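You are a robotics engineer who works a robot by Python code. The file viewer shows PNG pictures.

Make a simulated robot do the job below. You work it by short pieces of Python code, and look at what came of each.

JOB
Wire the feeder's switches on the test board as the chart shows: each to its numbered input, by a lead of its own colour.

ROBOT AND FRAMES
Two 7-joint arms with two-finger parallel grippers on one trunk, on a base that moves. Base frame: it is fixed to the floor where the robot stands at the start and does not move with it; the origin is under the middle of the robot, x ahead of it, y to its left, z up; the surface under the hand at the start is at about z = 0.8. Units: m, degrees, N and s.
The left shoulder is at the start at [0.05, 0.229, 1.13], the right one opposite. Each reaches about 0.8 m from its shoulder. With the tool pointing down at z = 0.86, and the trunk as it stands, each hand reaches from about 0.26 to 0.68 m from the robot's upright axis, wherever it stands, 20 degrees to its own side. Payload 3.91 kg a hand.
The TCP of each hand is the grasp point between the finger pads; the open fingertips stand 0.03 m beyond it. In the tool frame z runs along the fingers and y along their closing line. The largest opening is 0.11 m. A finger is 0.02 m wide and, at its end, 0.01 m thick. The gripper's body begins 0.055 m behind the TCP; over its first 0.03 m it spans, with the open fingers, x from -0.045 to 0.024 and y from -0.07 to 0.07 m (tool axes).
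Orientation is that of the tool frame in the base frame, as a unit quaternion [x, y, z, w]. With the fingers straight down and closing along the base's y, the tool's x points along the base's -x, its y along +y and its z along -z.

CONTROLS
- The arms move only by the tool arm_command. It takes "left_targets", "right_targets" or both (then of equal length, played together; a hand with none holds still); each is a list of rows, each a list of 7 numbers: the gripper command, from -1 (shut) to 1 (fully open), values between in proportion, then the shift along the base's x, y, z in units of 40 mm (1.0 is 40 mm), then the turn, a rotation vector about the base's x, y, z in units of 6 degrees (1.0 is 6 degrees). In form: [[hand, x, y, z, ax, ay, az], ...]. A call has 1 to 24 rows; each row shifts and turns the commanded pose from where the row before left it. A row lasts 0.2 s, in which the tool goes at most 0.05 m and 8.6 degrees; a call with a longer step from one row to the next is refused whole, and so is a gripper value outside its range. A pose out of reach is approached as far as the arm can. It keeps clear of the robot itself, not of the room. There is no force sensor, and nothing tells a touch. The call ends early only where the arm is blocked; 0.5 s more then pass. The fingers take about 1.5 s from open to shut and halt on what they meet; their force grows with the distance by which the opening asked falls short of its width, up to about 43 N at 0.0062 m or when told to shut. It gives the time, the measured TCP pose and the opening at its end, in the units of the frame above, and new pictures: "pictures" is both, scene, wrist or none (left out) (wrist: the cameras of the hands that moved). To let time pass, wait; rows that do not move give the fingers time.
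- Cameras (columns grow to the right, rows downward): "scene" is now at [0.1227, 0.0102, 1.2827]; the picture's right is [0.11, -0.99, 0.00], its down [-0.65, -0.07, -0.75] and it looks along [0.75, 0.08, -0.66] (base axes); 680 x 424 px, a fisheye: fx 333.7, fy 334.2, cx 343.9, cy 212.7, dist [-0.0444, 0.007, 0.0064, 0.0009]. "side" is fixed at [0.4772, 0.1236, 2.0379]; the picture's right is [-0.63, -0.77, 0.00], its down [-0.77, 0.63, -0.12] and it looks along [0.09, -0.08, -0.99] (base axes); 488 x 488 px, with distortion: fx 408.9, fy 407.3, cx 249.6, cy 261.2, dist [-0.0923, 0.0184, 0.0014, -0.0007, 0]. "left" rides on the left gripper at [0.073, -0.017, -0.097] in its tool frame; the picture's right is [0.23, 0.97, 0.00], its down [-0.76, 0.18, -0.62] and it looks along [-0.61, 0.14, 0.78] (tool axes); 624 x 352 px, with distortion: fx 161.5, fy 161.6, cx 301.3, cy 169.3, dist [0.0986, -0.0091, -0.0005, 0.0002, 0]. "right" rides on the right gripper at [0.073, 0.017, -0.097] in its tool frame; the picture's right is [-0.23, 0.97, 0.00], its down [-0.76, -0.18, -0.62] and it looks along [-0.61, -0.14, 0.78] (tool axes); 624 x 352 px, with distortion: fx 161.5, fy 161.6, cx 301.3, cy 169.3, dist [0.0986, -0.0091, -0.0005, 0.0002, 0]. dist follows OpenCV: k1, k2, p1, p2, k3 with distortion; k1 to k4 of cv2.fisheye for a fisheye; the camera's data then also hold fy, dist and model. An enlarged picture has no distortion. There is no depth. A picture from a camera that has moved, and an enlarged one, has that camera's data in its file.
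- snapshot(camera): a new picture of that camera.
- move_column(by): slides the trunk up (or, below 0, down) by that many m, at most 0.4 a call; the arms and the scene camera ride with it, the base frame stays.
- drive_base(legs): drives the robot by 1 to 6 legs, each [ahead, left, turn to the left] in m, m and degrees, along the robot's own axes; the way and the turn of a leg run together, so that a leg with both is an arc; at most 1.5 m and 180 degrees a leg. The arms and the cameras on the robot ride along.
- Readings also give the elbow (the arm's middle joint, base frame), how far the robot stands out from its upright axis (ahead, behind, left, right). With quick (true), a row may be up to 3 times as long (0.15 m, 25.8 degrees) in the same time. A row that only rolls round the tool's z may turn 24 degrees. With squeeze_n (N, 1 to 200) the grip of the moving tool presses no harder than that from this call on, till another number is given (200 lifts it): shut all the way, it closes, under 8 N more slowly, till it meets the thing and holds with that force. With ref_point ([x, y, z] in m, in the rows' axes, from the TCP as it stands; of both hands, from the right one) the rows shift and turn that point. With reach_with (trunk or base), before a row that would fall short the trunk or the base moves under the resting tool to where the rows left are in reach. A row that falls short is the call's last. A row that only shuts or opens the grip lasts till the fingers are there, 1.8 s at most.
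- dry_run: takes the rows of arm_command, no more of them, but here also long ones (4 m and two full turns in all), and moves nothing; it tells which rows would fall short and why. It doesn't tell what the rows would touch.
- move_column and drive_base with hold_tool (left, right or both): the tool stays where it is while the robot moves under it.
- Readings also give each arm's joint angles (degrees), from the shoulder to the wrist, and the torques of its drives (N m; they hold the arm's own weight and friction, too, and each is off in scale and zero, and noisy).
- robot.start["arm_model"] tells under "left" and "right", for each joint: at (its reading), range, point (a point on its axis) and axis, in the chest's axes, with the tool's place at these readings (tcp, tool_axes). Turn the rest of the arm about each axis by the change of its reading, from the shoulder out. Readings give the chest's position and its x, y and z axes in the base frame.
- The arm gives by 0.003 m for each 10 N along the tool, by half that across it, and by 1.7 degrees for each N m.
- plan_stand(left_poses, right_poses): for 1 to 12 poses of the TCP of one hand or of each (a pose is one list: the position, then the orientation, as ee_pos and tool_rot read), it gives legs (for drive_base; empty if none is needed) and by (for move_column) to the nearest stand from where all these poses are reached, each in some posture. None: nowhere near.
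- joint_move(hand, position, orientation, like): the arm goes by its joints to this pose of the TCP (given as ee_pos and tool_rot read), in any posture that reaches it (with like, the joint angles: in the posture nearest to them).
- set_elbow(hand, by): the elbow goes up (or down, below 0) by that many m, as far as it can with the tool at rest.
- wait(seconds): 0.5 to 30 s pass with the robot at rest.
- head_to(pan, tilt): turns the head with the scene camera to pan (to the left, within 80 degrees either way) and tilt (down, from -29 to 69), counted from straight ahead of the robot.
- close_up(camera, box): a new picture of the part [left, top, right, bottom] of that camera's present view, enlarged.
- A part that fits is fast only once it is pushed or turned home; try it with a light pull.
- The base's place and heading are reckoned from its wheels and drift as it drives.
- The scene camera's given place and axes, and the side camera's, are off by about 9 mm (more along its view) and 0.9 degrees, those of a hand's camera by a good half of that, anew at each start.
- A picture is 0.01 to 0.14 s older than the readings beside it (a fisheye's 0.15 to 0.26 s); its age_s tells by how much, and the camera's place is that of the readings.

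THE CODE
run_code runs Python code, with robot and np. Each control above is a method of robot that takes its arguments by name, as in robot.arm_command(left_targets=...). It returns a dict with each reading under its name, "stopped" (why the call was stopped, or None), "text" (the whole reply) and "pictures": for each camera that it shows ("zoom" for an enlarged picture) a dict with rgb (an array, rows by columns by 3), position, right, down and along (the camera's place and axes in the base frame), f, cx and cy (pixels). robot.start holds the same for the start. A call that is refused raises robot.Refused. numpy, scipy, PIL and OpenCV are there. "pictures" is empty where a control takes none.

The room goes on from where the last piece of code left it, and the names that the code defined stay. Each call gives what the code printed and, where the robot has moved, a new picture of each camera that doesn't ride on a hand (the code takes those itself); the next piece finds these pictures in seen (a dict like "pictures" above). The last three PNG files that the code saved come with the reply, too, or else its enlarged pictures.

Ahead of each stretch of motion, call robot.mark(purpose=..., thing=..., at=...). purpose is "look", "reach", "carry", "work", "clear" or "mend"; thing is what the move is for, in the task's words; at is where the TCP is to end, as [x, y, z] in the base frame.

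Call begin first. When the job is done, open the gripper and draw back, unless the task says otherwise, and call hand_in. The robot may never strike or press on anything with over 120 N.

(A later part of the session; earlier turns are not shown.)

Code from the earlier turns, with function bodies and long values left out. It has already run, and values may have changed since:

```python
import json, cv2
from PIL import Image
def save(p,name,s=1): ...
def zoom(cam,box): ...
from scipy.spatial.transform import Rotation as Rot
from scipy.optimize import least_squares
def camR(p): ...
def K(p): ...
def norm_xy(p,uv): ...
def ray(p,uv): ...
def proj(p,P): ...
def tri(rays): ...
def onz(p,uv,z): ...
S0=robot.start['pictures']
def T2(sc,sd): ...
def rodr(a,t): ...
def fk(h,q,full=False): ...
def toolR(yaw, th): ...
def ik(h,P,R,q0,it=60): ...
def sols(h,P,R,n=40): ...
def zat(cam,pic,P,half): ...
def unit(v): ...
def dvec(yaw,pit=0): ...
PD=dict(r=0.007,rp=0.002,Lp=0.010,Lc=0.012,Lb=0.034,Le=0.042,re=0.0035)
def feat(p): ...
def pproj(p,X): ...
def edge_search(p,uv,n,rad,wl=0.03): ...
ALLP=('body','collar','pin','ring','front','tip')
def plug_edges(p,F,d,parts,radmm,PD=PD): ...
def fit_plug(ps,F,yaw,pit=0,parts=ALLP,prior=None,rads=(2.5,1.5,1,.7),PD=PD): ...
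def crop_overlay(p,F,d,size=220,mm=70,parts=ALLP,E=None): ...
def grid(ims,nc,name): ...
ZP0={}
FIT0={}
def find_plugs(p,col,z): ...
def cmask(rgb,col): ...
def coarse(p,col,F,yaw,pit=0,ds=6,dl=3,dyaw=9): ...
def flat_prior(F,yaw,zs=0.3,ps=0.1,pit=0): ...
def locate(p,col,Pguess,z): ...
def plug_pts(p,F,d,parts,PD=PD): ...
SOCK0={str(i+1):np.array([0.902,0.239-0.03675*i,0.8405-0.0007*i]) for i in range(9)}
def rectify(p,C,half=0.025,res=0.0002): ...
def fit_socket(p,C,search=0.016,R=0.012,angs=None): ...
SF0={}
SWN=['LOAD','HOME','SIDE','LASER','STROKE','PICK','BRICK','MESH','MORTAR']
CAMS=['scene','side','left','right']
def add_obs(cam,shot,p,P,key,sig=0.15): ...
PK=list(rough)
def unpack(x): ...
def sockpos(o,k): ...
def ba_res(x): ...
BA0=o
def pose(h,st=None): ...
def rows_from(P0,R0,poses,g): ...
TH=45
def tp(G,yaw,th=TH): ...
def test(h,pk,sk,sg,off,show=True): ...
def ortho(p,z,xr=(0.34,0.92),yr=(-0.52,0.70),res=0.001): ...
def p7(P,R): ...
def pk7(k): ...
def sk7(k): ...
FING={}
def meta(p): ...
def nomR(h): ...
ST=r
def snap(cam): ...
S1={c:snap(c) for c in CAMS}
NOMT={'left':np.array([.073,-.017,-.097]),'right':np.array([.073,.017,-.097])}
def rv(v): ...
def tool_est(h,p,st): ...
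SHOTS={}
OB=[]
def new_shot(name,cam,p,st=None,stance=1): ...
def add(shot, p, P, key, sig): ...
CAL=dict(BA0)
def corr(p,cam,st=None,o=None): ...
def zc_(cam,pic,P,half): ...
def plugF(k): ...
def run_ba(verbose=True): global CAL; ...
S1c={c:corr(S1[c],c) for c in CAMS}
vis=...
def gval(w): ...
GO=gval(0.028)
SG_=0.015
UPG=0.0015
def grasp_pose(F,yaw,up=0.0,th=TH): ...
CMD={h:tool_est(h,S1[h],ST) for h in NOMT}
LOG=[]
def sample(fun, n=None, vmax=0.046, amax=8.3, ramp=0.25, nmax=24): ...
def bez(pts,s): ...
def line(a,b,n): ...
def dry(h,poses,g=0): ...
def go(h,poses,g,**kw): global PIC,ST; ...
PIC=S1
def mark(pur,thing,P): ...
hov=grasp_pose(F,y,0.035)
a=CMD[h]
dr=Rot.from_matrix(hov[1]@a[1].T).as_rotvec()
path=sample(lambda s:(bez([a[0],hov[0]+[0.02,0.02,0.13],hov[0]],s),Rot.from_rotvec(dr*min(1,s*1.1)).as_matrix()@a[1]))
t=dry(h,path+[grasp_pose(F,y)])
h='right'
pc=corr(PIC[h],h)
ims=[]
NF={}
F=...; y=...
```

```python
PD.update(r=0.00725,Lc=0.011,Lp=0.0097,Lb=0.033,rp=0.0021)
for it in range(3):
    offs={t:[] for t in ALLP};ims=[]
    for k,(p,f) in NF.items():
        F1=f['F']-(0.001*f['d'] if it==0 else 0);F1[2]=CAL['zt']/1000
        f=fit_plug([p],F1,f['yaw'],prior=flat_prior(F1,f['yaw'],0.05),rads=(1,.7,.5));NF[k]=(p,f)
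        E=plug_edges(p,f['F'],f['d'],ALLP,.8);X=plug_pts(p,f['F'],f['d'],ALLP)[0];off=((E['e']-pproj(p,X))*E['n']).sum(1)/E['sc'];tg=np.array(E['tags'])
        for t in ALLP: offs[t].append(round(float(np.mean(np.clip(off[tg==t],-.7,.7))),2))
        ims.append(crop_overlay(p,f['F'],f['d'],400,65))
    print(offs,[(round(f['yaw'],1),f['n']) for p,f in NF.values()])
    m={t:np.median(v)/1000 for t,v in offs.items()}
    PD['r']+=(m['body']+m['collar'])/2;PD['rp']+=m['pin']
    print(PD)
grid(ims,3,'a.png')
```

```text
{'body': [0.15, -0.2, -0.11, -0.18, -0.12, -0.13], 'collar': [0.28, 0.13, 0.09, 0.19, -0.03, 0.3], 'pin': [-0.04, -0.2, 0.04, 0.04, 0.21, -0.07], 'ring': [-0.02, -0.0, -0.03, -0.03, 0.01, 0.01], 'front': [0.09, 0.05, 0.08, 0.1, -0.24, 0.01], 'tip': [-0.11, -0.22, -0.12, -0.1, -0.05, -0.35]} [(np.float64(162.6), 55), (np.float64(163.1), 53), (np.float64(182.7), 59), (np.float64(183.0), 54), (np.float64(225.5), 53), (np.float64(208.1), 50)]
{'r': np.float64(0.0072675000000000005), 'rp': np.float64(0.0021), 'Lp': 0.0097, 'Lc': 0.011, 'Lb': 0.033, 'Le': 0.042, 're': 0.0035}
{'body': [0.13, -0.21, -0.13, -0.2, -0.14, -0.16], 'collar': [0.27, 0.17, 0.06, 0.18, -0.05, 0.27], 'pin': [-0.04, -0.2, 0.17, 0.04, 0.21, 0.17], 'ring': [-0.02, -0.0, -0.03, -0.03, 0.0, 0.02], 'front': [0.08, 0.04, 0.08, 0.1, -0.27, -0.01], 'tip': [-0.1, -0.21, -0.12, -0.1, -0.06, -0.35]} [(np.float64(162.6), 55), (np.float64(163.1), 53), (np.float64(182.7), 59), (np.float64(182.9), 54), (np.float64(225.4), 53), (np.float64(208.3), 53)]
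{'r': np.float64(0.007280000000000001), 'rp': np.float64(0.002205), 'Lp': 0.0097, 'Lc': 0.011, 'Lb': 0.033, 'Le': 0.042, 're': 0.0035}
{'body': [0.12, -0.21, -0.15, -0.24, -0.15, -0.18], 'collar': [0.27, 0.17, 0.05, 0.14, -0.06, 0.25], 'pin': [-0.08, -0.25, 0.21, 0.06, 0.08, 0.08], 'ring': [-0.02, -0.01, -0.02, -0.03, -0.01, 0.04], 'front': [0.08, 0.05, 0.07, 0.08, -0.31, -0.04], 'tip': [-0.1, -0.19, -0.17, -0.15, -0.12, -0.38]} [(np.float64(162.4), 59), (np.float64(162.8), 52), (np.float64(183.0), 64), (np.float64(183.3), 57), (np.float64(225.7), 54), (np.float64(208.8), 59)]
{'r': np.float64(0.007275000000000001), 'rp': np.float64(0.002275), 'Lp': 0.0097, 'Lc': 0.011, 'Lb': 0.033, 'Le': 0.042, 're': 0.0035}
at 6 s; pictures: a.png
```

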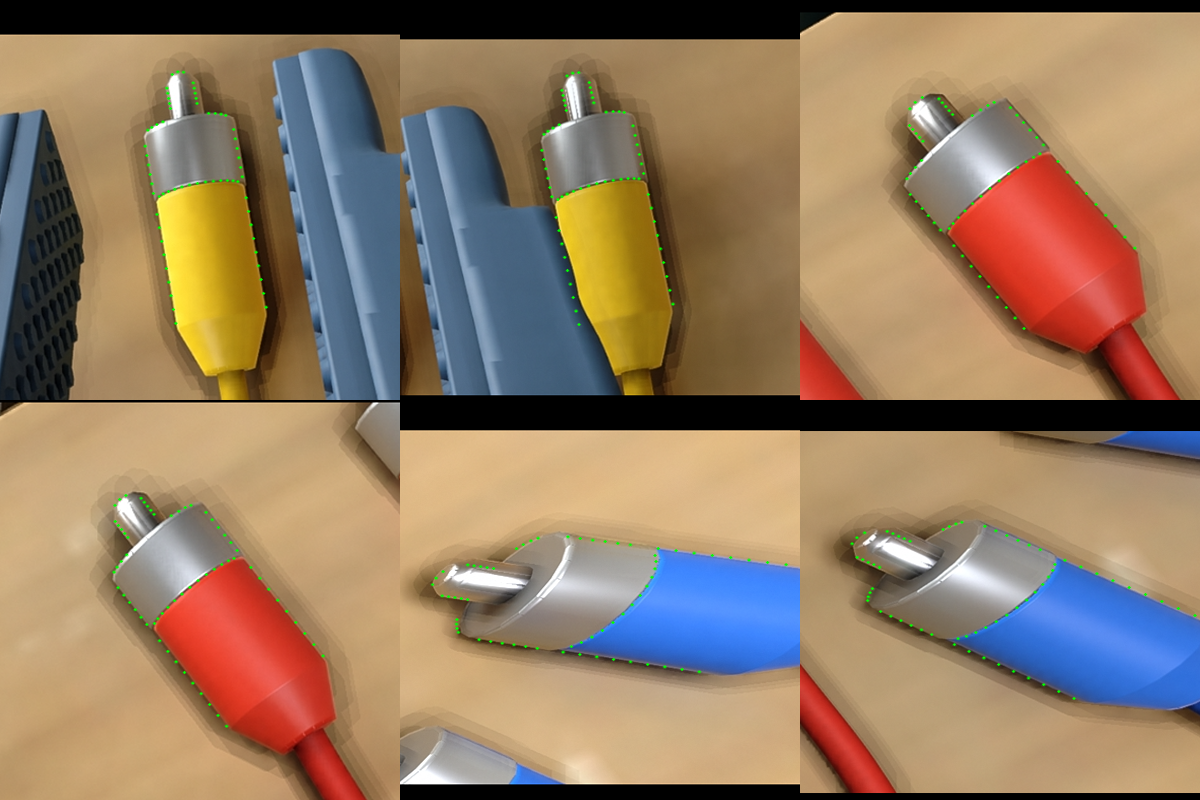

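```python
PD.update(r=0.0072,rc=0.00745,rp=0.00235,Lp=0.0096)
def plug_pts(p,F,d,parts,PD=PD):
    C=np.array(p['position']);v=C-F;vp=v-d*(v@d);D=np.linalg.norm(vp);e1=vp/D;e2=np.cross(d,e1)
    X=[];T=[];N=[];tags=[]
    def sil(ss,r,tag):
        c=r/D
        for sg in(-1,1):
            n=e1*c+sg*e2*np.sqrt(1-c*c);X.append(F+ss[:,None]*d+r*n);T.append(np.tile(d,(len(ss),1)));N.append(np.tile(n,(len(ss),1)));tags.extend([tag]*len(ss))
    def ring(s,rr,angs,tag):
        a=np.radians(np.array(angs,float))[:,None];X.append(F+s*d+rr*(e1*np.cos(a)+e2*np.sin(a)));T.append(-e1*np.sin(a)+e2*np.cos(a));N.append(np.tile(d,(len(a),1)));tags.extend([tag]*len(a))
    r=PD['r'];rc=PD['rc']
    if 'body' in parts: sil(np.linspace(-PD['Lb']+.002,-PD['Lc']-.002,9),r,'body')
    if 'collar' in parts: sil(np.linspace(-PD['Lc']+.0015,-.0015,6),rc,'collar')
    if 'pin' in parts: sil(np.linspace(.004,.0072,4),PD['rp'],'pin')
    if 'ring' in parts: ring(-PD['Lc'],(r+rc)/2,np.linspace(-60,60,13),'ring')
    if 'front' in parts: ring(0,rc,[112,120,128,135,-112,-120,-128,-135] if v@d>0 else [30,40,50,60,-30,-40,-50,-60],'front')
    if 'tip' in parts:
        A=F+d*(PD['Lp']-PD['rp']);w=unit(C-A);n=unit(d-w*(d@w));a=np.radians([-25.,0,25])[:,None];m=n*np.cos(a)+np.cross(w,n)*np.sin(a)
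        X.append(A+PD['rp']*m);T.append(np.cross(w,m));N.append(m);tags.extend(['tip']*3)
    return np.vstack(X),np.vstack(T),np.vstack(N),tags
YAW={k:FIT0['side',k]['yaw']-0.3 for k in PK}
def plugF(k): return np.r_[CAL['pl'][k],CAL['zt']]/1000+PD['Lc']*dvec(YAW[k]),YAW[k]
new_shot('2right','right',PIC['right'],ST)
for k,(p,f) in NF.items():
    f=fit_plug([p],f['F'],f['yaw'],prior=flat_prior(f['F'],f['yaw'],3),rads=(.7,.5));print(k,f['F'],round(f['yaw'],1),YAW[k],f['n'],f['med'])
    add('2right',p,f['F']-PD['Lc']*f['d'],('p',k),0.2)
run_ba()
```

```text
Y4b [ 0.418  -0.2385  0.8075] 161.7 160.61908839508908 57 0.06190661268608357
Y4a [ 0.431  -0.1966  0.8053] 162.5 161.48247585740845 53 0.07964022736908163
R2a [ 0.4014 -0.0756  0.804 ] 183.2 183.17934241736816 62 0.05288734658712217
R2b [ 0.4032 -0.1184  0.8024] 183.6 182.77075510794683 57 0.08483183909095228
B2a [ 0.4687 -0.0138  0.8018] 225.8 221.7415304699184 54 0.10099527627258426
B2b [ 0.4855 -0.0485  0.8041] 208.0 208.61340294116707 51 0.027802740724978302
scene [ 2.47 -7.26  1.88  0.07  0.02 -0.9   0.03] [0.58 0.74 0.96 0.07 0.05 0.05 0.08]
side [ 4.12 -2.77 20.83 -0.31 -0.64 -0.3   0.07] [0.79 0.82 2.03 0.04 0.03 0.06 0.13]
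left [ 2.71  3.02  3.86 -0.19  0.12  0.11  0.01] [0.16 0.33 0.77 0.06 0.05 0.05 0.09]
right [-2.87  5.26 -6.49  0.28 -0.09 -0.17 -0.03] [0.16 0.33 0.8  0.06 0.05 0.05 0.07]
{'zt': (805.96, 1.03), 'bx': (896.23, 0.78), 'byaw': (-0.15, 0.06), 'y5': (97.52, 0.5), 'pitch': (35.98, 0.05), 'zl': (848.9, 1.13), 'zu': (958.79, 1.02)}
st [ 0.761   1.602  -0.0853] pad [ 9.5979 55.5111 30.0921] cost 73.81966644134002 170
0scene [-0.13 -0.32 -0.15 -0.01  0.04 -0.01] [0.14 0.02 0.11 0.06 0.13 0.12 0.04 0.11 0.39 0.02 0.12 0.04 0.15 0.19 0.14 0.19 0.05 0.16 0.04 0.07 0.   0.04 0.01 0.02 0.01 0.07 0.04 0.02 0.03 0.01 0.03
 0.09 0.03 0.03]
0side [0. 0. 0. 0. 0. 0.] [0.13 0.02 0.1  0.09 0.19 0.41 0.11 0.07 0.42 0.86 0.1  0.07 0.17 0.14 0.22 0.19 0.5  0.1  0.05 0.11 0.09 0.09 0.11 0.13 0.08 0.09 0.01 0.01 0.1  0.12 0.07
 0.09 0.07 0.05 0.05]
0left [ 0.26  0.18 -0.78 -0.02 -0.01 -0.02] [0.08 0.12 0.07 0.09 0.1  0.1  0.09 0.12 0.5  0.3  0.12 0.24 0.03 0.14 0.03 0.07 0.14]
0right [-0.13  0.16  0.17  0.04  0.01  0.03] [0.17 0.12 0.12 0.07 0.13 0.03 0.54 0.2  0.13 0.25 0.11 0.15 0.04 0.04 0.08 0.11 0.1  0.03 0.06]
1scene [ 0.28  0.27  0.16  0.   -0.04  0.02] [0.08 0.01 0.16 0.08 0.08 0.12 0.08 0.09 0.11 0.13 0.06 0.11 0.06 0.06 0.02 0.03 0.01 0.02 0.02 0.06 0.07 0.11 0.03 0.02 0.02 0.06 0.03 0.03 0.1 ]
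1left [0.2  0.11 0.44 0.02 0.   0.02] [0.13 0.11 0.11 0.05 0.16 0.04 0.15 0.05 0.16 0.11 0.09 0.08 0.02 0.01 0.08 0.08]
1right [-0.49  0.49 -0.26 -0.03  0.01 -0.02] [0.05 0.07 0.04 0.11 0.13 0.08 0.15 0.03 0.05 0.11 0.01 0.04 0.07 0.02]
2right [-0.   -0.81  0.5  -0.01  0.01 -0.01] [0.03 0.32 0.12 0.15 0.21 0.17]
at 6 s; pictures: none, as the robot has not moved
```

```python
h='right';e=tool_est(h,PIC[h],ST);sh=CAL['sh']['2right'];CMD[h]=(e[0]+sh[:3]/1000,rv(sh[3:])@e[1])
YAW['Y4b']=162.0;F,y=plugF('Y4b');gp=grasp_pose(F,y);print(F,gp[0])
mark('reach','yellow lead, plug for the mesh gate',gp[0])
go(h,line(CMD[h],gp,4)+[gp],[GO]*4+[-1])
def view(h,name='a.png',half=40):
    pc=corr(PIC[h],h);P,R=pc['_tool'];p=zc_(h,pc,P+R@[0.0,0,0.03],half);save(p,name,1.5);return p
pg=view(h)
```

```text
[ 0.4174 -0.2394  0.806 ] [ 0.4519 -0.2506  0.8287]
right t=8.2 rows=5 tcp=[ 0.4523 -0.2519  0.8287] err=[ 0.4 -1.3  0. ] rot=[ 0.3   0.13 -0.09] w=0.0129 q=[79, 72, -109, 108, -66, 91, -131] chest=[0.2011, 0.0696, 1.1305]
at 8 s; pictures: scene, side, a.png
```

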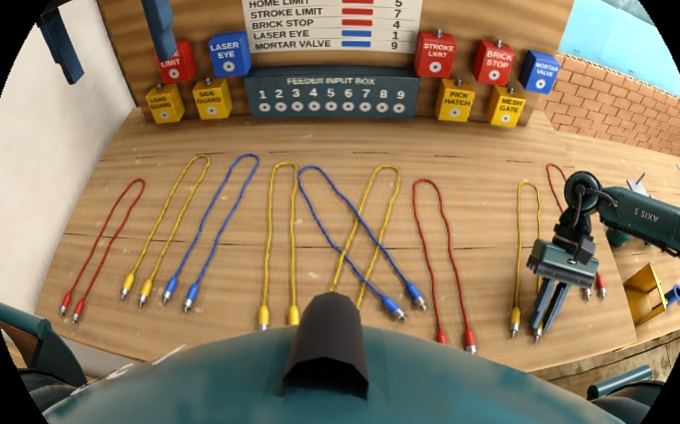

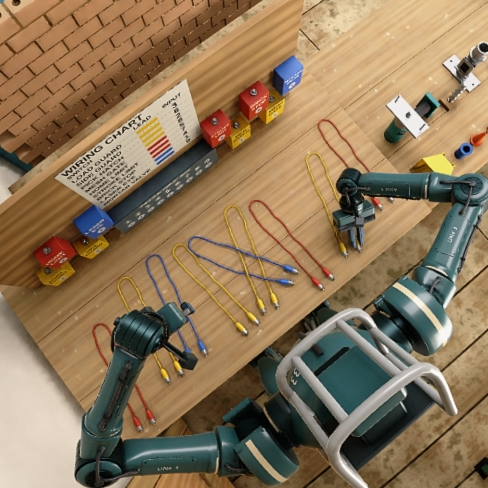

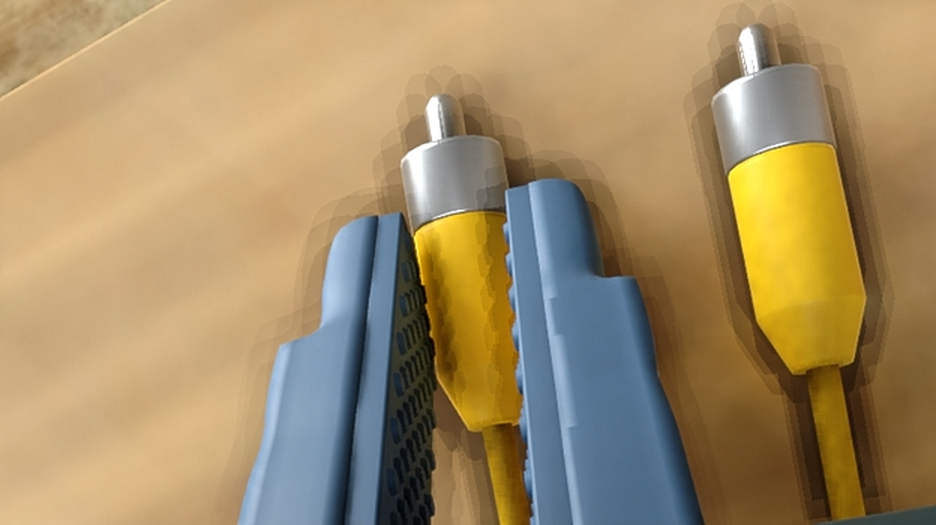

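```python
def dt(th=TH): t=np.radians(th);return np.array([np.cos(t),0,np.sin(t)]),np.array([np.sin(t),0,-np.cos(t)])
def nomFt(th=TH): d,u=dt(th);return np.array([0,0,.03])+SG_*d-UPG*u
HP=('collar','ring','front','tip','pin')
def yp(d): return np.degrees(np.arctan2(d[1],d[0])),np.degrees(np.arcsin(d[2]))
def inhand(h,p,Ft,d_t,su=0.4,sp=1.0,parts=HP,sy=0.4):
    P,R=p['_tool'];F=P+R@Ft;d=R@d_t;y,pi=yp(d);u=np.cross(d,R[:,1]);
    def pr(x):
        D=x[:3]-F*1000;return np.array([D@d/3,D@R[:,1]/sy,D@u/su,(x[3]-y)/1.0,(x[4]-pi)/sp])
    f=fit_plug([p],F,y,pi,parts=parts,prior=pr,rads=(2,1.2,.7,.5))
    f['Ft']=R.T@(f['F']-P);f['dt']=R.T@f['d'];D=(f['F']-F)*1000
    print('in hand: along %.2f side %.2f up %.2f  dyaw %.1f dpit %.1f  n %d med %.2f'%(D@d,D@R[:,1],D@u*np.sign(u[2]),f['yaw']-y,f['pit']-pi,f['n'],f['med']))
    return f
f=inhand(h,pg,nomFt(),dt()[0]);HELD=dict(Ft=f['Ft'],dt=f['dt'],th=TH)
Image.fromarray(crop_overlay(pg,f['F'],f['d'],500,60,HP)).save('b.png')
def sock_pose(k,gap,Ft,th=TH):
    R=toolR(CAL['byaw'],th);return sockpos(CAL,k)-gap*dvec(CAL['byaw'])-R@Ft,R
def carry_path(h,k,y0,gap=0.024,lift=0.12,back=0.12,top=0.07,th0=TH,th1=TH):
    a=CMD[h];b=sock_pose(k,gap,HELD['Ft'],th1);G0=a[0]+.03*a[1][:,2];G1=b[0]+.03*b[1][:,2]
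    return sample(lambda s:tp(bez([G0,G0+[0.03,0,lift],G1+[-back,0,top],G1],s),y0+(CAL['byaw']-y0)*min(1,s*1.02),th0+(th1-th0)*s))
path=carry_path(h,'MESH',162.0);t=dry(h,path);print(t,len(path))
if t=='every row is in reach':
    mark('carry','yellow lead to the mesh gate',sock_pose('MESH',0,HELD['Ft'])[0])
    go(h,path,-1);pg=view(h)
```

```text
in hand: along 1.42 side -0.22 up -0.05  dyaw 0.1 dpit -0.2  n 39 med 0.08
every row is in reach 24
right t=13.5 rows=24 tcp=[ 0.8333 -0.3024  0.8726] err=[-0.2 -0.2  1. ] rot=[-0.21 -0.06  0.16] w=0.0129 q=[89, 56, -111, 82, -124, 31, 51] chest=[0.2011, 0.0696, 1.1312]
at 14 s; pictures: scene, side, b.png, a.png
```

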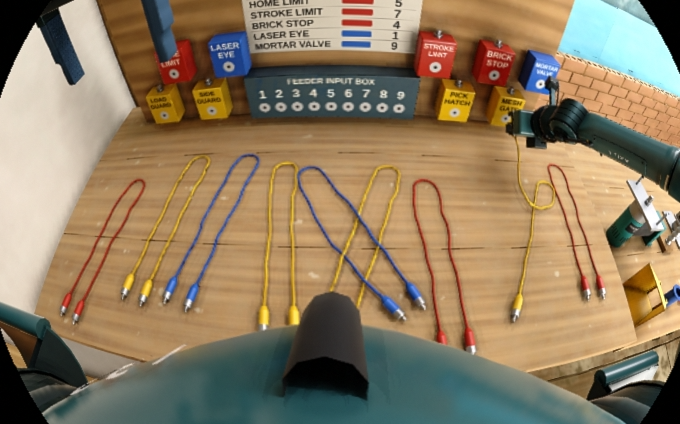

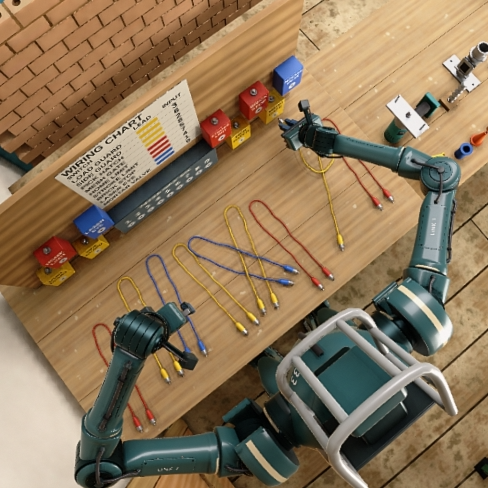

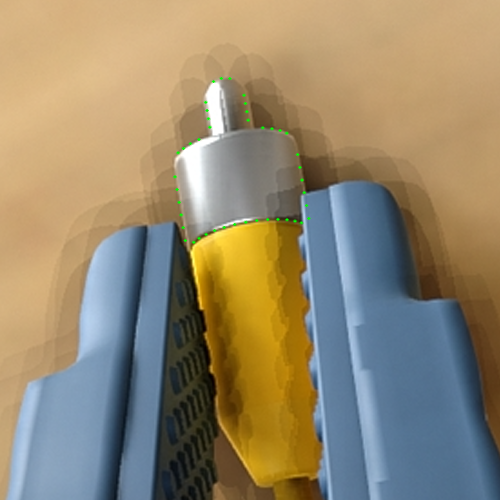

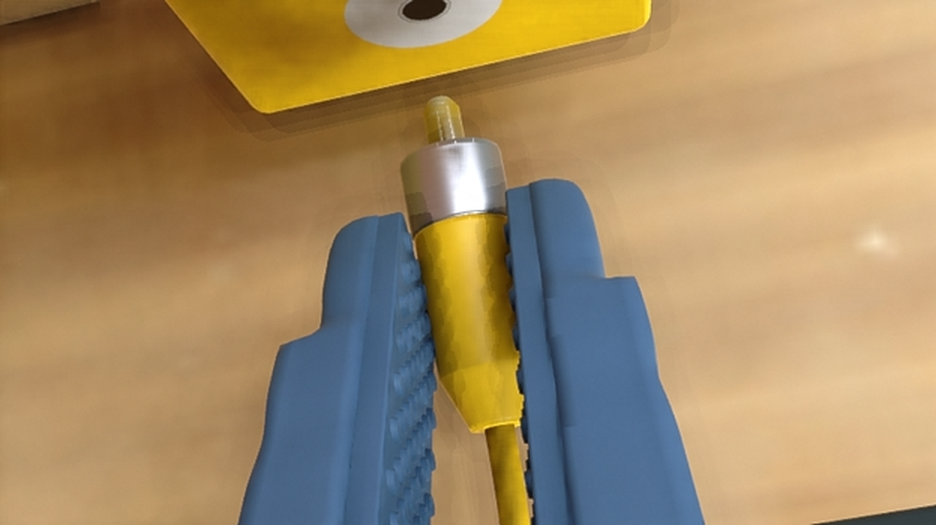

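```python
h='right';k='MESH';C=sockpos(CAL,k)
pc=corr(PIC[h],h);ph=zc_(h,pc,C-[.012,0,0],27)
pl=zc_('left',corr(PIC['left'],'left'),C-[.015,0,0],22)
ps=zc_('scene',corr(PIC['scene'],'scene'),C-[.015,0,0],28)
save(ph,'a.png',1.5);save(pl,'b.png',1.5);save(ps,'c.png')
print(ph['f'],pl['f'],ps['f'])
```

```text
1082.226366168851 1445.091597410938 2537.581235358965
at 14 s; pictures: a.png, b.png, c.png
```

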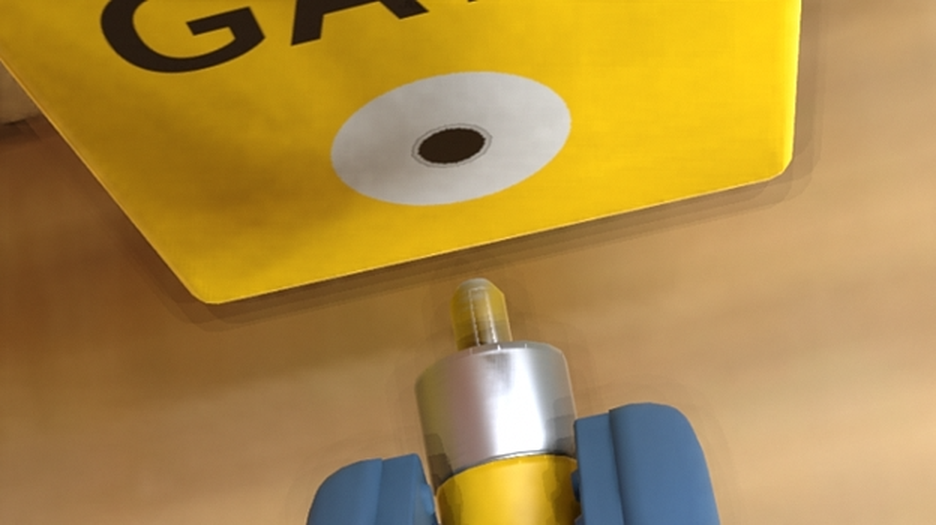

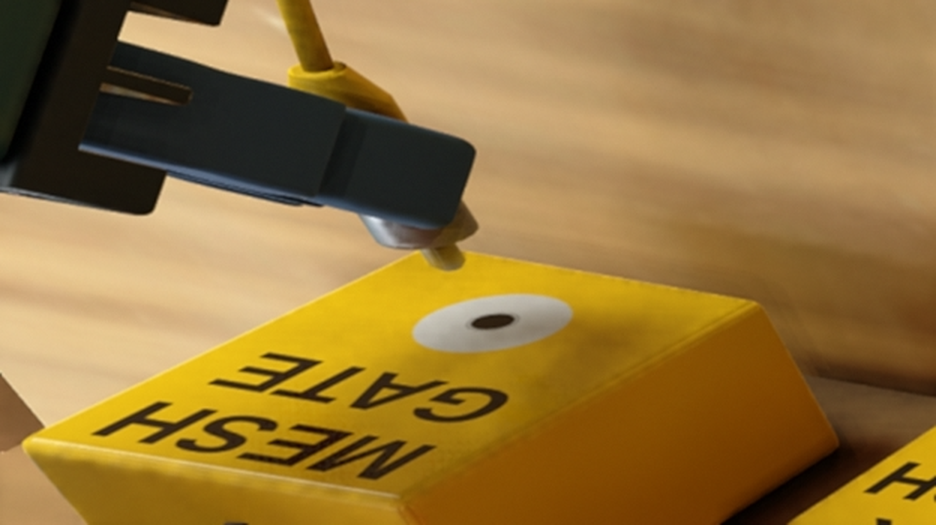

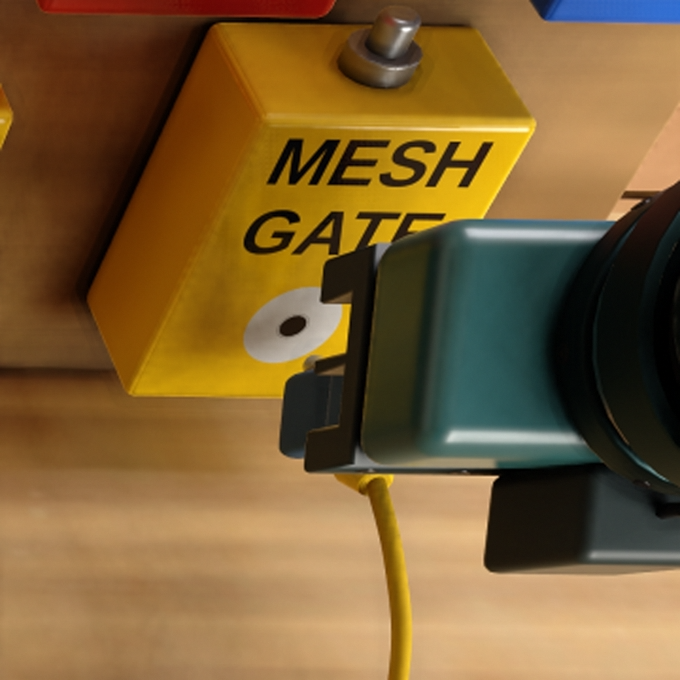

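```python
def shifted(p,D):
    q=dict(p);q['position']=np.array(p['position'])+D
    if '_tool' in p: q['_tool']=(p['_tool'][0]+D,p['_tool'][1])
    return q
R0=0.01203
def tie(p,k,usesize=True,search=0.005,verbose=True):
    C=sockpos(CAL,k);f=fit_socket(p,C,search);o=np.array(p['position']);v=unit(f['P']-o)
    L_pr=(C-o)@v;L_sz=np.linalg.norm(f['P']-o)*R0/f['R'];L=0.75*L_sz+0.25*L_pr if usesize else L_pr
    D=C-(o+v*L)
    if verbose: print('socket',k,'seen off',np.round((f['P']-C)*1000,2),'R',round(f['R']*1000,3),'inl',f['inl'],'depth size-prior',round((L_sz-L_pr)*1000,2),'shift',np.round(D*1000,2))
    return shifted(p,D),f
qh,fh=tie(ph,k);ql,fl=tie(pl,k,False)
f1=inhand(h,qh,HELD['Ft'],HELD['dt'],su=3,sp=2);print('free depth',(f1['F']-C)*1000)
f1=inhand(h,qh,HELD['Ft'],HELD['dt']);print('hand only',(f1['F']-C)*1000,f1['yaw'],f1['pit'])
grid([crop_overlay(qh,f1['F'],f1['d'],500,45,HP),crop_overlay(ql,f1['F'],f1['d'],500,70,ALLP),cv2.resize(fh['ov'],(500,500))],3,'a.png')
```

```text
socket MESH seen off [ 0.    0.1  -0.07] R 11.97 inl 1.0 depth size-prior 0.94 shift [-0.31 -0.16  0.62]
socket MESH seen off [ 0.   -1.23 -0.81] R 12.125 inl 1.0 depth size-prior -5.16 shift [0.63 0.34 0.13]
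in hand: along -1.24 side -0.04 up 2.01  dyaw 0.4 dpit -0.2  n 34 med 0.08
free depth [-25.7325  -0.1831   3.637 ]
in hand: along -0.39 side -0.18 up 0.10  dyaw 0.8 dpit 0.5  n 32 med 0.09
hand only [-24.8919  -0.042    1.7242] 0.8898906569372298 0.4498840255994725
at 14 s; pictures: a.png
```

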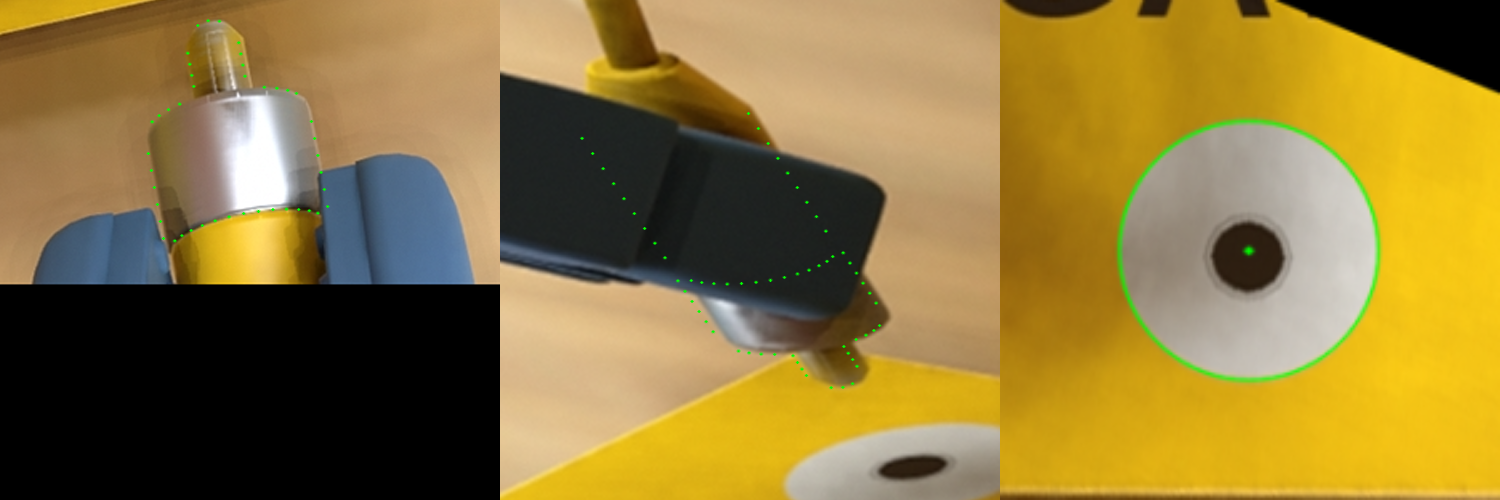

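```python
def joint(h,qh,others,Ft,d_t,su=1.0,sp=1.5,oparts=('pin','tip','front')):
    P,R=qh['_tool'];F=P+R@Ft;d=R@d_t;y,pi=yp(d);u=np.cross(d,R[:,1])
    def pr(x):
        D=x[:3]-F*1000;return np.array([D@d/3,D@R[:,1]/.4,D@u/su,(x[3]-y)/.5,(x[4]-pi)/sp])
    f=fit_plug([qh]+others,F,y,pi,parts=[HP]+[oparts]*len(others),prior=pr,rads=(2,1.5,1,.7,.5));f['Ft']=R.T@(f['F']-P);f['dt']=R.T@f['d'];D=(f['F']-F)*1000
    print('joint: along %.2f side %.2f up %.2f  yaw %.1f pit %.1f  n %d med %.2f'%(D@d,D@R[:,1],D@u*np.sign(u[2]),f['yaw'],f['pit'],f['n'],f['med']))
    return f
f2=joint(h,qh,[ql],HELD['Ft'],HELD['dt']);print((f2['F']-C)*1000,(f2['F']+.009*f2['d']-C)*1000)
grid([crop_overlay(qh,f2['F']+.01*f2['d']*0,f2['d'],600,45,HP),crop_overlay(ql,f2['F'],f2['d'],600,60,('pin','tip','front'))],2,'a.png')
```

```text
joint: along -0.23 side -0.17 up -0.37  yaw 0.9 pit 0.6  n 49 med 0.10
[-24.729   -0.056    1.2544] [-15.7306   0.0799   1.3499]
at 14 s; pictures: a.png
```

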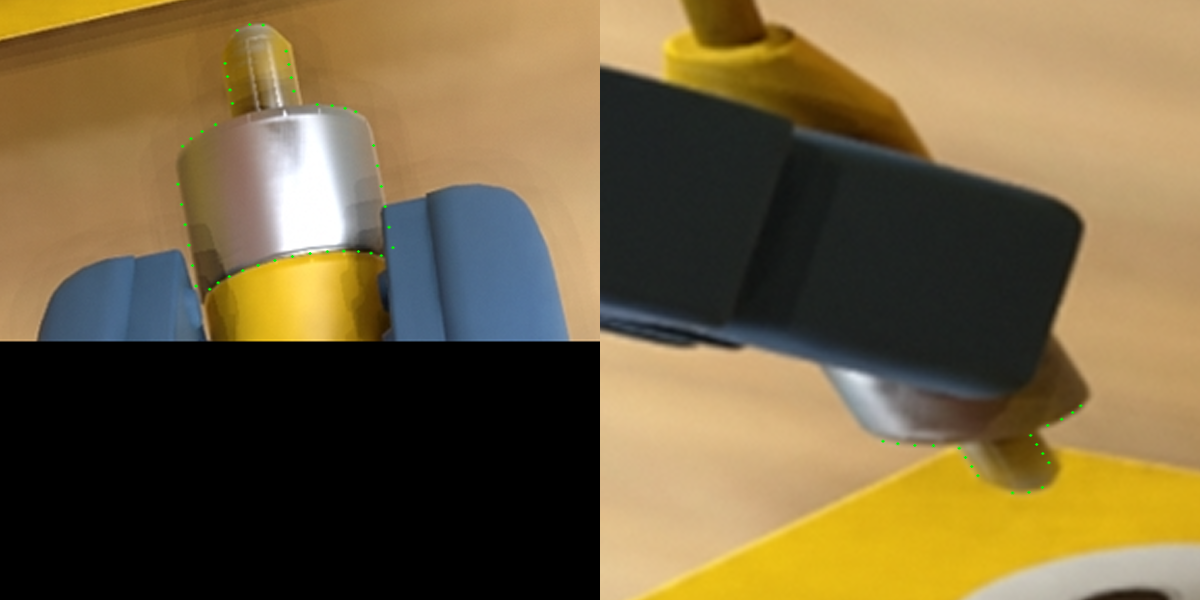

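```python
PD['rp']=0.00255
HELD.update(Ft=f2['Ft'],dt=f2['dt'])
off=np.array([-24.7,0.0,1.0])/1000
a=CMD[h];ax=dvec(CAL['byaw'])
def at_gap(g): return (a[0]-off-g*ax,a[1])
mark('work','plug the yellow lead into the mesh gate',at_gap(0)[0])
go(h,[at_gap(.019),at_gap(.013),at_gap(.009),at_gap(.0055)],-1)
def look_ins(h,k,obs=None,half=27):
    C=sockpos(CAL,k);ph=zc_(h,corr(PIC[h],h),C-[.012,0,0],half);ims=[cv2.resize(np.ascontiguousarray(ph['rgb'],dtype=np.uint8),(936,525),interpolation=cv2.INTER_CUBIC)];pl=None
    if obs:
        pl=zc_(obs,corr(PIC[obs],obs),C-[.012,0,0],22);ims.append(cv2.resize(np.ascontiguousarray(pl['rgb'],dtype=np.uint8),(936,525),interpolation=cv2.INTER_CUBIC))
    grid(ims,1,'a.png');return ph,pl
ph,pl=look_ins(h,k,'left');print(ST[h+'_joint torques'],LOG[-2][3][h+'_joint torques'])
qh,fh=tie(ph,k);f1=inhand(h,qh,HELD['Ft'],HELD['dt'],parts=('collar','ring','front'));print((f1['F']-C)*1000)
```

```text
right t=14.6 rows=4 tcp=[ 0.8518 -0.3029  0.8717] err=[-0.9 -0.6  1.1] rot=[-0.21  0.13  0.23] w=0.0129 q=[90, 52, -114, 77, -118, 29, 48] chest=[0.201, 0.0711, 1.128]
[15.33, -0.61, 4.78, -1.86, -0.42, -0.71, -0.04] [13.39, 1.0, 4.55, -0.37, -0.23, -0.43, -0.03]
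socket MESH seen off [ 0.   -0.46  2.21] R 11.779 inl 0.8833333333333333 depth size-prior 1.4 shift [-1.25  0.19  0.61]
in hand: along 0.11 side 0.01 up 0.07  dyaw -0.4 dpit 0.5  n 30 med 0.13
[-7.1433 -0.1187  0.3128]
at 15 s; pictures: scene, side, a.png
```

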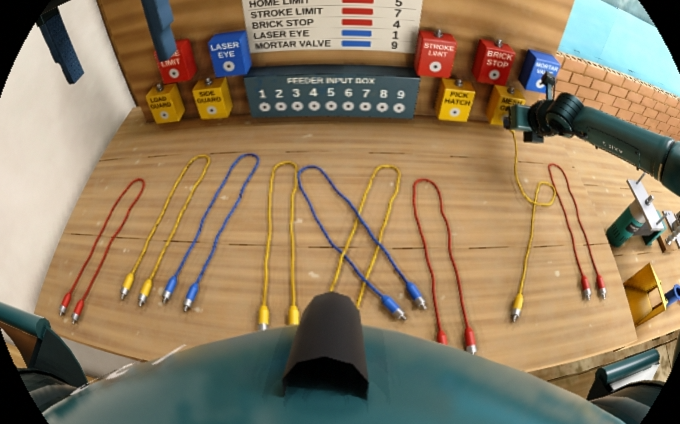

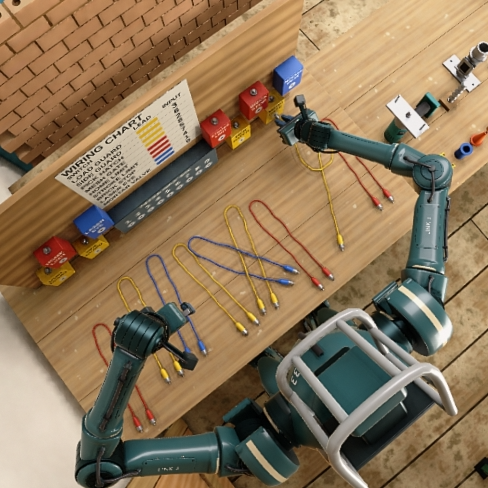

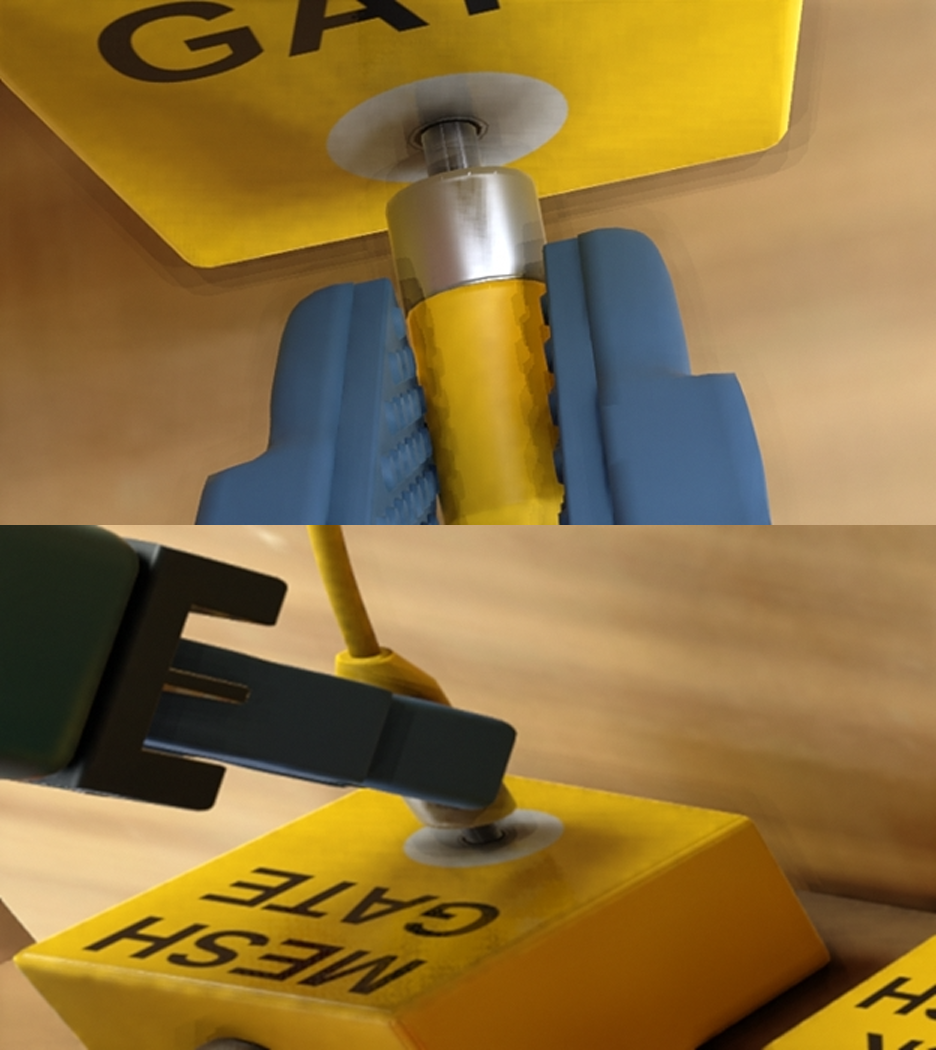

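```python
def force(h,st,ref):
    q=st[h+'_joint angles'];p,r,pts,ax_=fk(h,q,True);J=np.vstack([np.cross(ax_,p+.03*r[:,2]-pts).T,ax_.T])
    dtq=np.array(st[h+'_joint torques'])-np.array(ref[h+'_joint torques']);return np.linalg.lstsq(J[:3].T,dtq,rcond=None)[0]
REF=LOG[-1][3]
go(h,[at_gap(.002),at_gap(-.001),at_gap(-.003)],-1)
ph,pl=look_ins(h,k,'left');print(ST[h+'_joint torques'],'force',force(h,ST,REF))
qh,fh=tie(ph,k);f1=inhand(h,qh,HELD['Ft'],HELD['dt'],parts=('collar','ring','front'));print((f1['F']-C)*1000)
```

```text
right t=15.7 rows=3 tcp=[ 0.8581 -0.3019  0.8717] err=[-3.2  0.3  1.1] rot=[-0.13  0.42  0.16] w=0.0129 q=[90, 51, -114, 74, -116, 29, 46] chest=[0.2005, 0.0712, 1.128]
[15.38, -1.76, 5.59, -2.61, -0.57, -1.23, -0.05] force [ 7.388   0.2514 -2.896 ]
socket MESH seen off [0.   0.46 0.63] R 11.908 inl 0.7833333333333333 depth size-prior 1.1 shift [-0.5  -0.58  0.64]
in hand: along 0.08 side 0.03 up 0.05  dyaw 0.6 dpit 0.6  n 25 med 0.11
[-0.2884 -0.0002  0.0968]
at 16 s; pictures: scene, side, a.png
```

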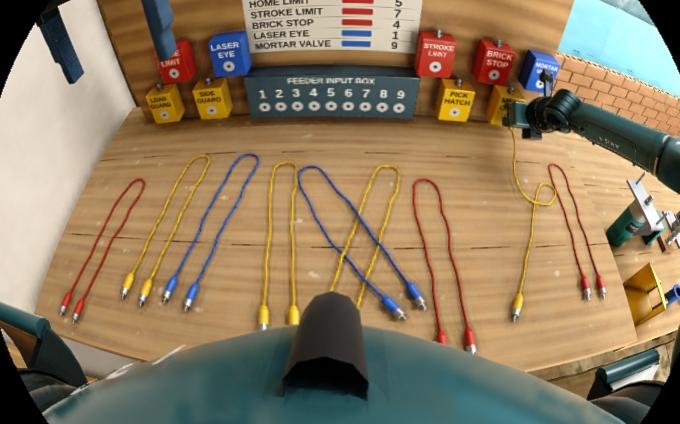

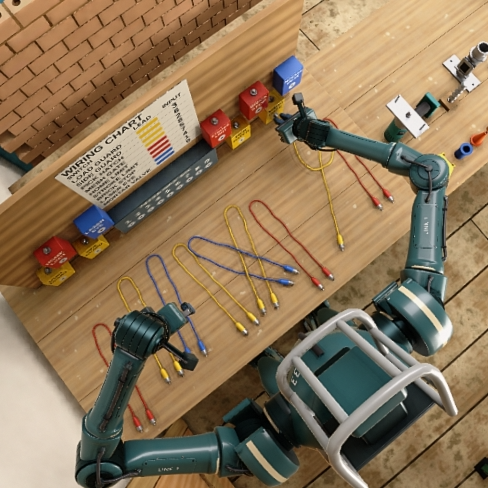

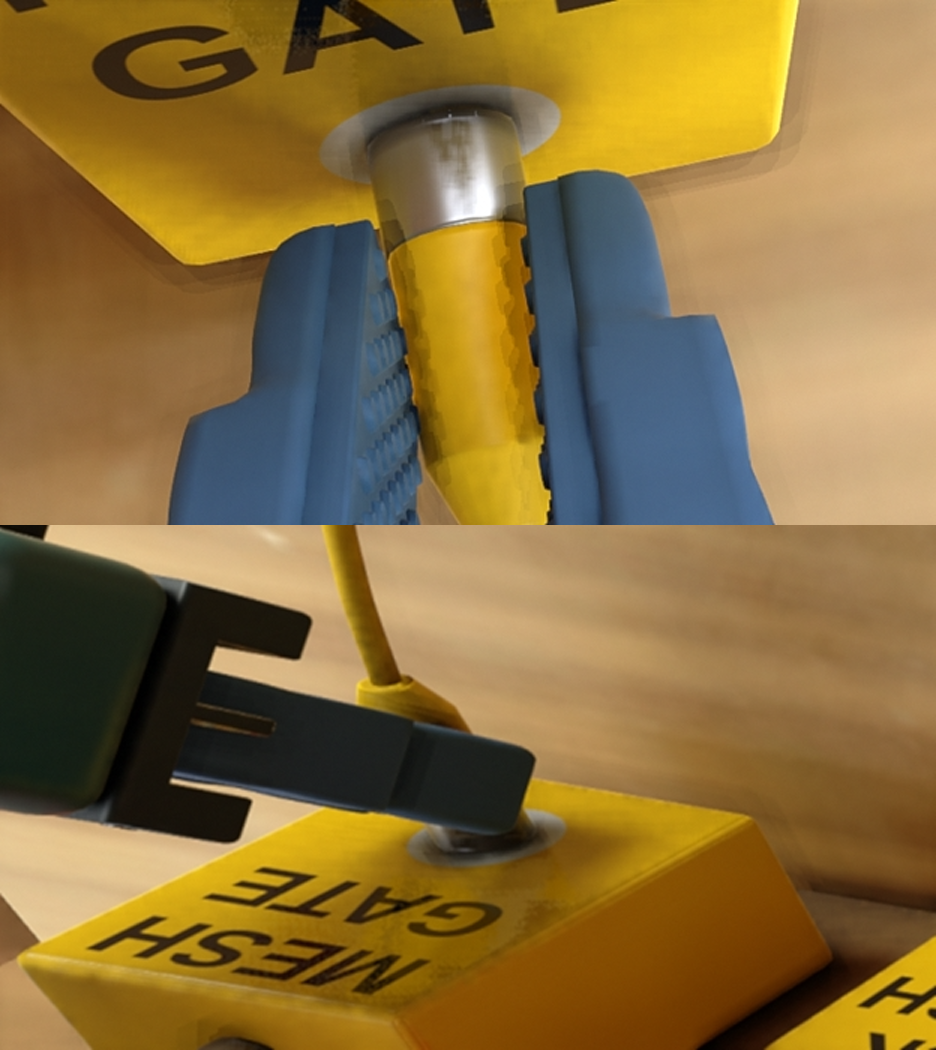

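```python
ph0=ph
mark('work','light pull on the mesh gate plug',at_gap(.002)[0])
go(h,[at_gap(0),at_gap(.0018)],-1)
ph,pl=look_ins(h,k,'left');print(ST[h+'_joint torques'],'force',force(h,ST,REF))
qh,fh=tie(ph,k);f1=inhand(h,qh,HELD['Ft'],HELD['dt'],parts=('collar','ring','front'));print((f1['F']-C)*1000)
print(meta(ph0)['cx'],meta(ph0)['cy'],meta(ph)['cx'],meta(ph)['cy'])
```

```text
right t=16.4 rows=2 tcp=[ 0.8587 -0.3017  0.8714] err=[2.3 0.6 0.8] rot=[-0.22 -0.08  0.05] w=0.0129 q=[90, 52, -113, 75, -118, 29, 47] chest=[0.2017, 0.0702, 1.1294]
[13.31, 0.95, 4.36, -0.34, -0.15, -0.5, 0.02] force [-9.6207  0.3913  1.9954]
socket MESH seen off [0.   0.41 2.53] R 11.746 inl 0.7833333333333333 depth size-prior 1.53 shift [-1.28 -0.71  0.66]
in hand: along 0.15 side 0.04 up 0.13  dyaw 0.4 dpit 1.0  n 25 med 0.11
[-0.1604  0.0005  0.2402]
287.9 371.8 287.9 371.8
at 16 s; pictures: scene, side, a.png
```

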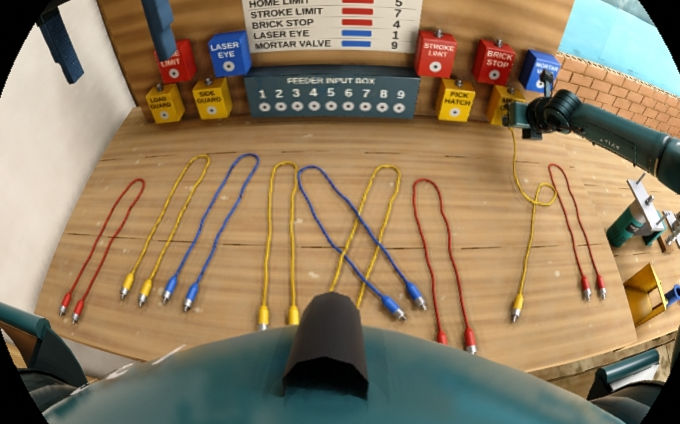

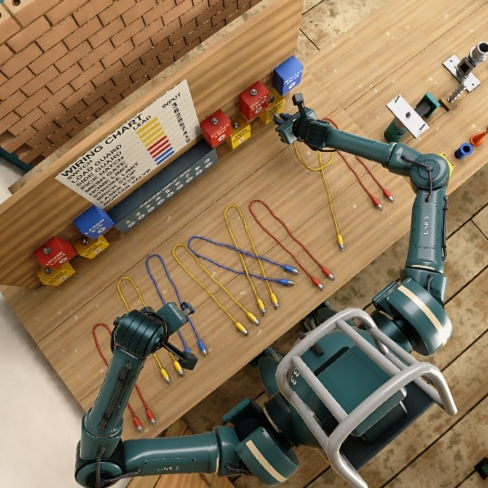

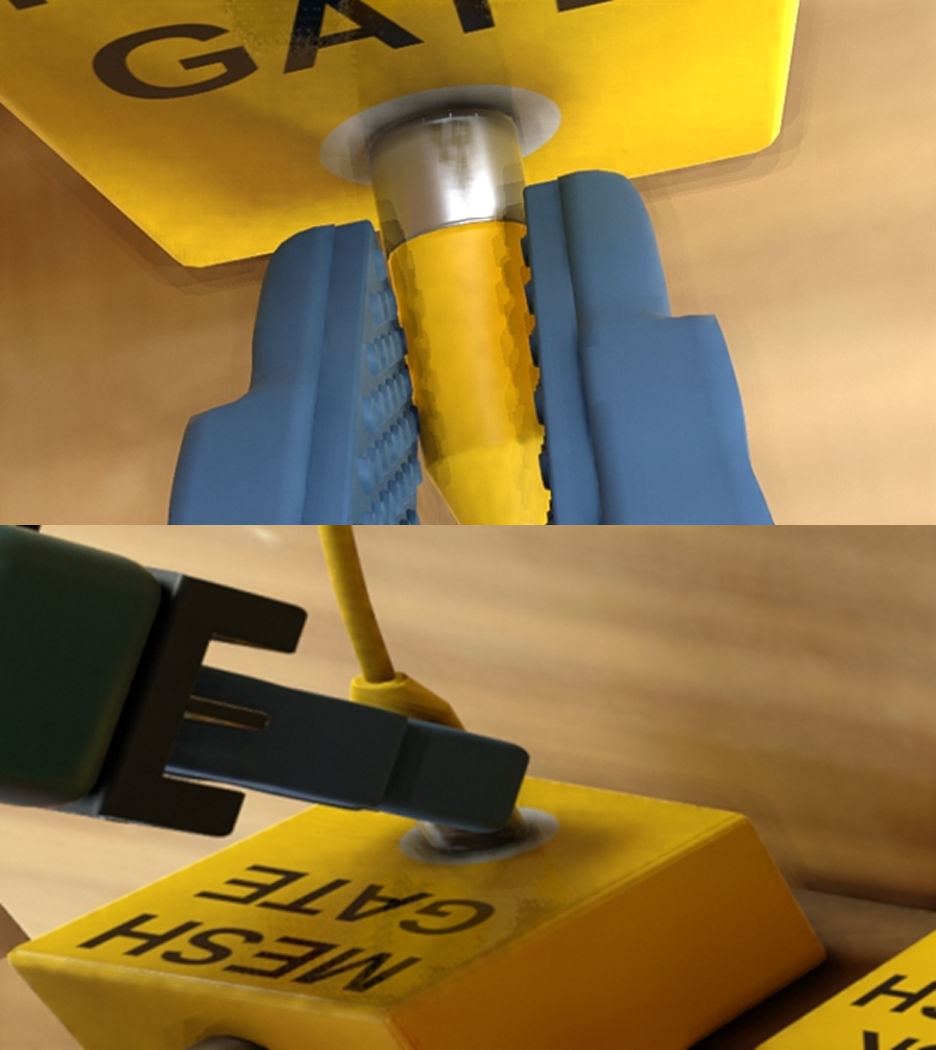

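```python
def find(k,guess=None,cam='scene',half=40):
    F,y=plugF(k) if guess is None else (np.r_[guess[:2],CAL['zt']/1000],0)
    p=zc_(cam,corr(PIC[cam],cam),F,half);f=locate(p,k[0],F,CAL['zt']/1000);f['p']=p
    print(k,cam,f['F'],round(f['yaw'],1),'moved',np.round((f['F']-F)*1000),'n',f['n'],round(f['med'],2));return f
fa=find('Y4a');fb=find('Y4a',cam='side',half=28)
grid([crop_overlay(f['p'],f['F'],f['d'],400,110) for f in(fa,fb)],2,'a.png')
```

```text
Y4a scene [ 0.4551 -0.2032  0.806 ] 153.6 moved [24. -6.  0.] n 58 0.1
Y4a side [ 0.4552 -0.2033  0.806 ] 153.2 moved [24. -6.  0.] n 61 0.17
at 16 s; pictures: a.png
```

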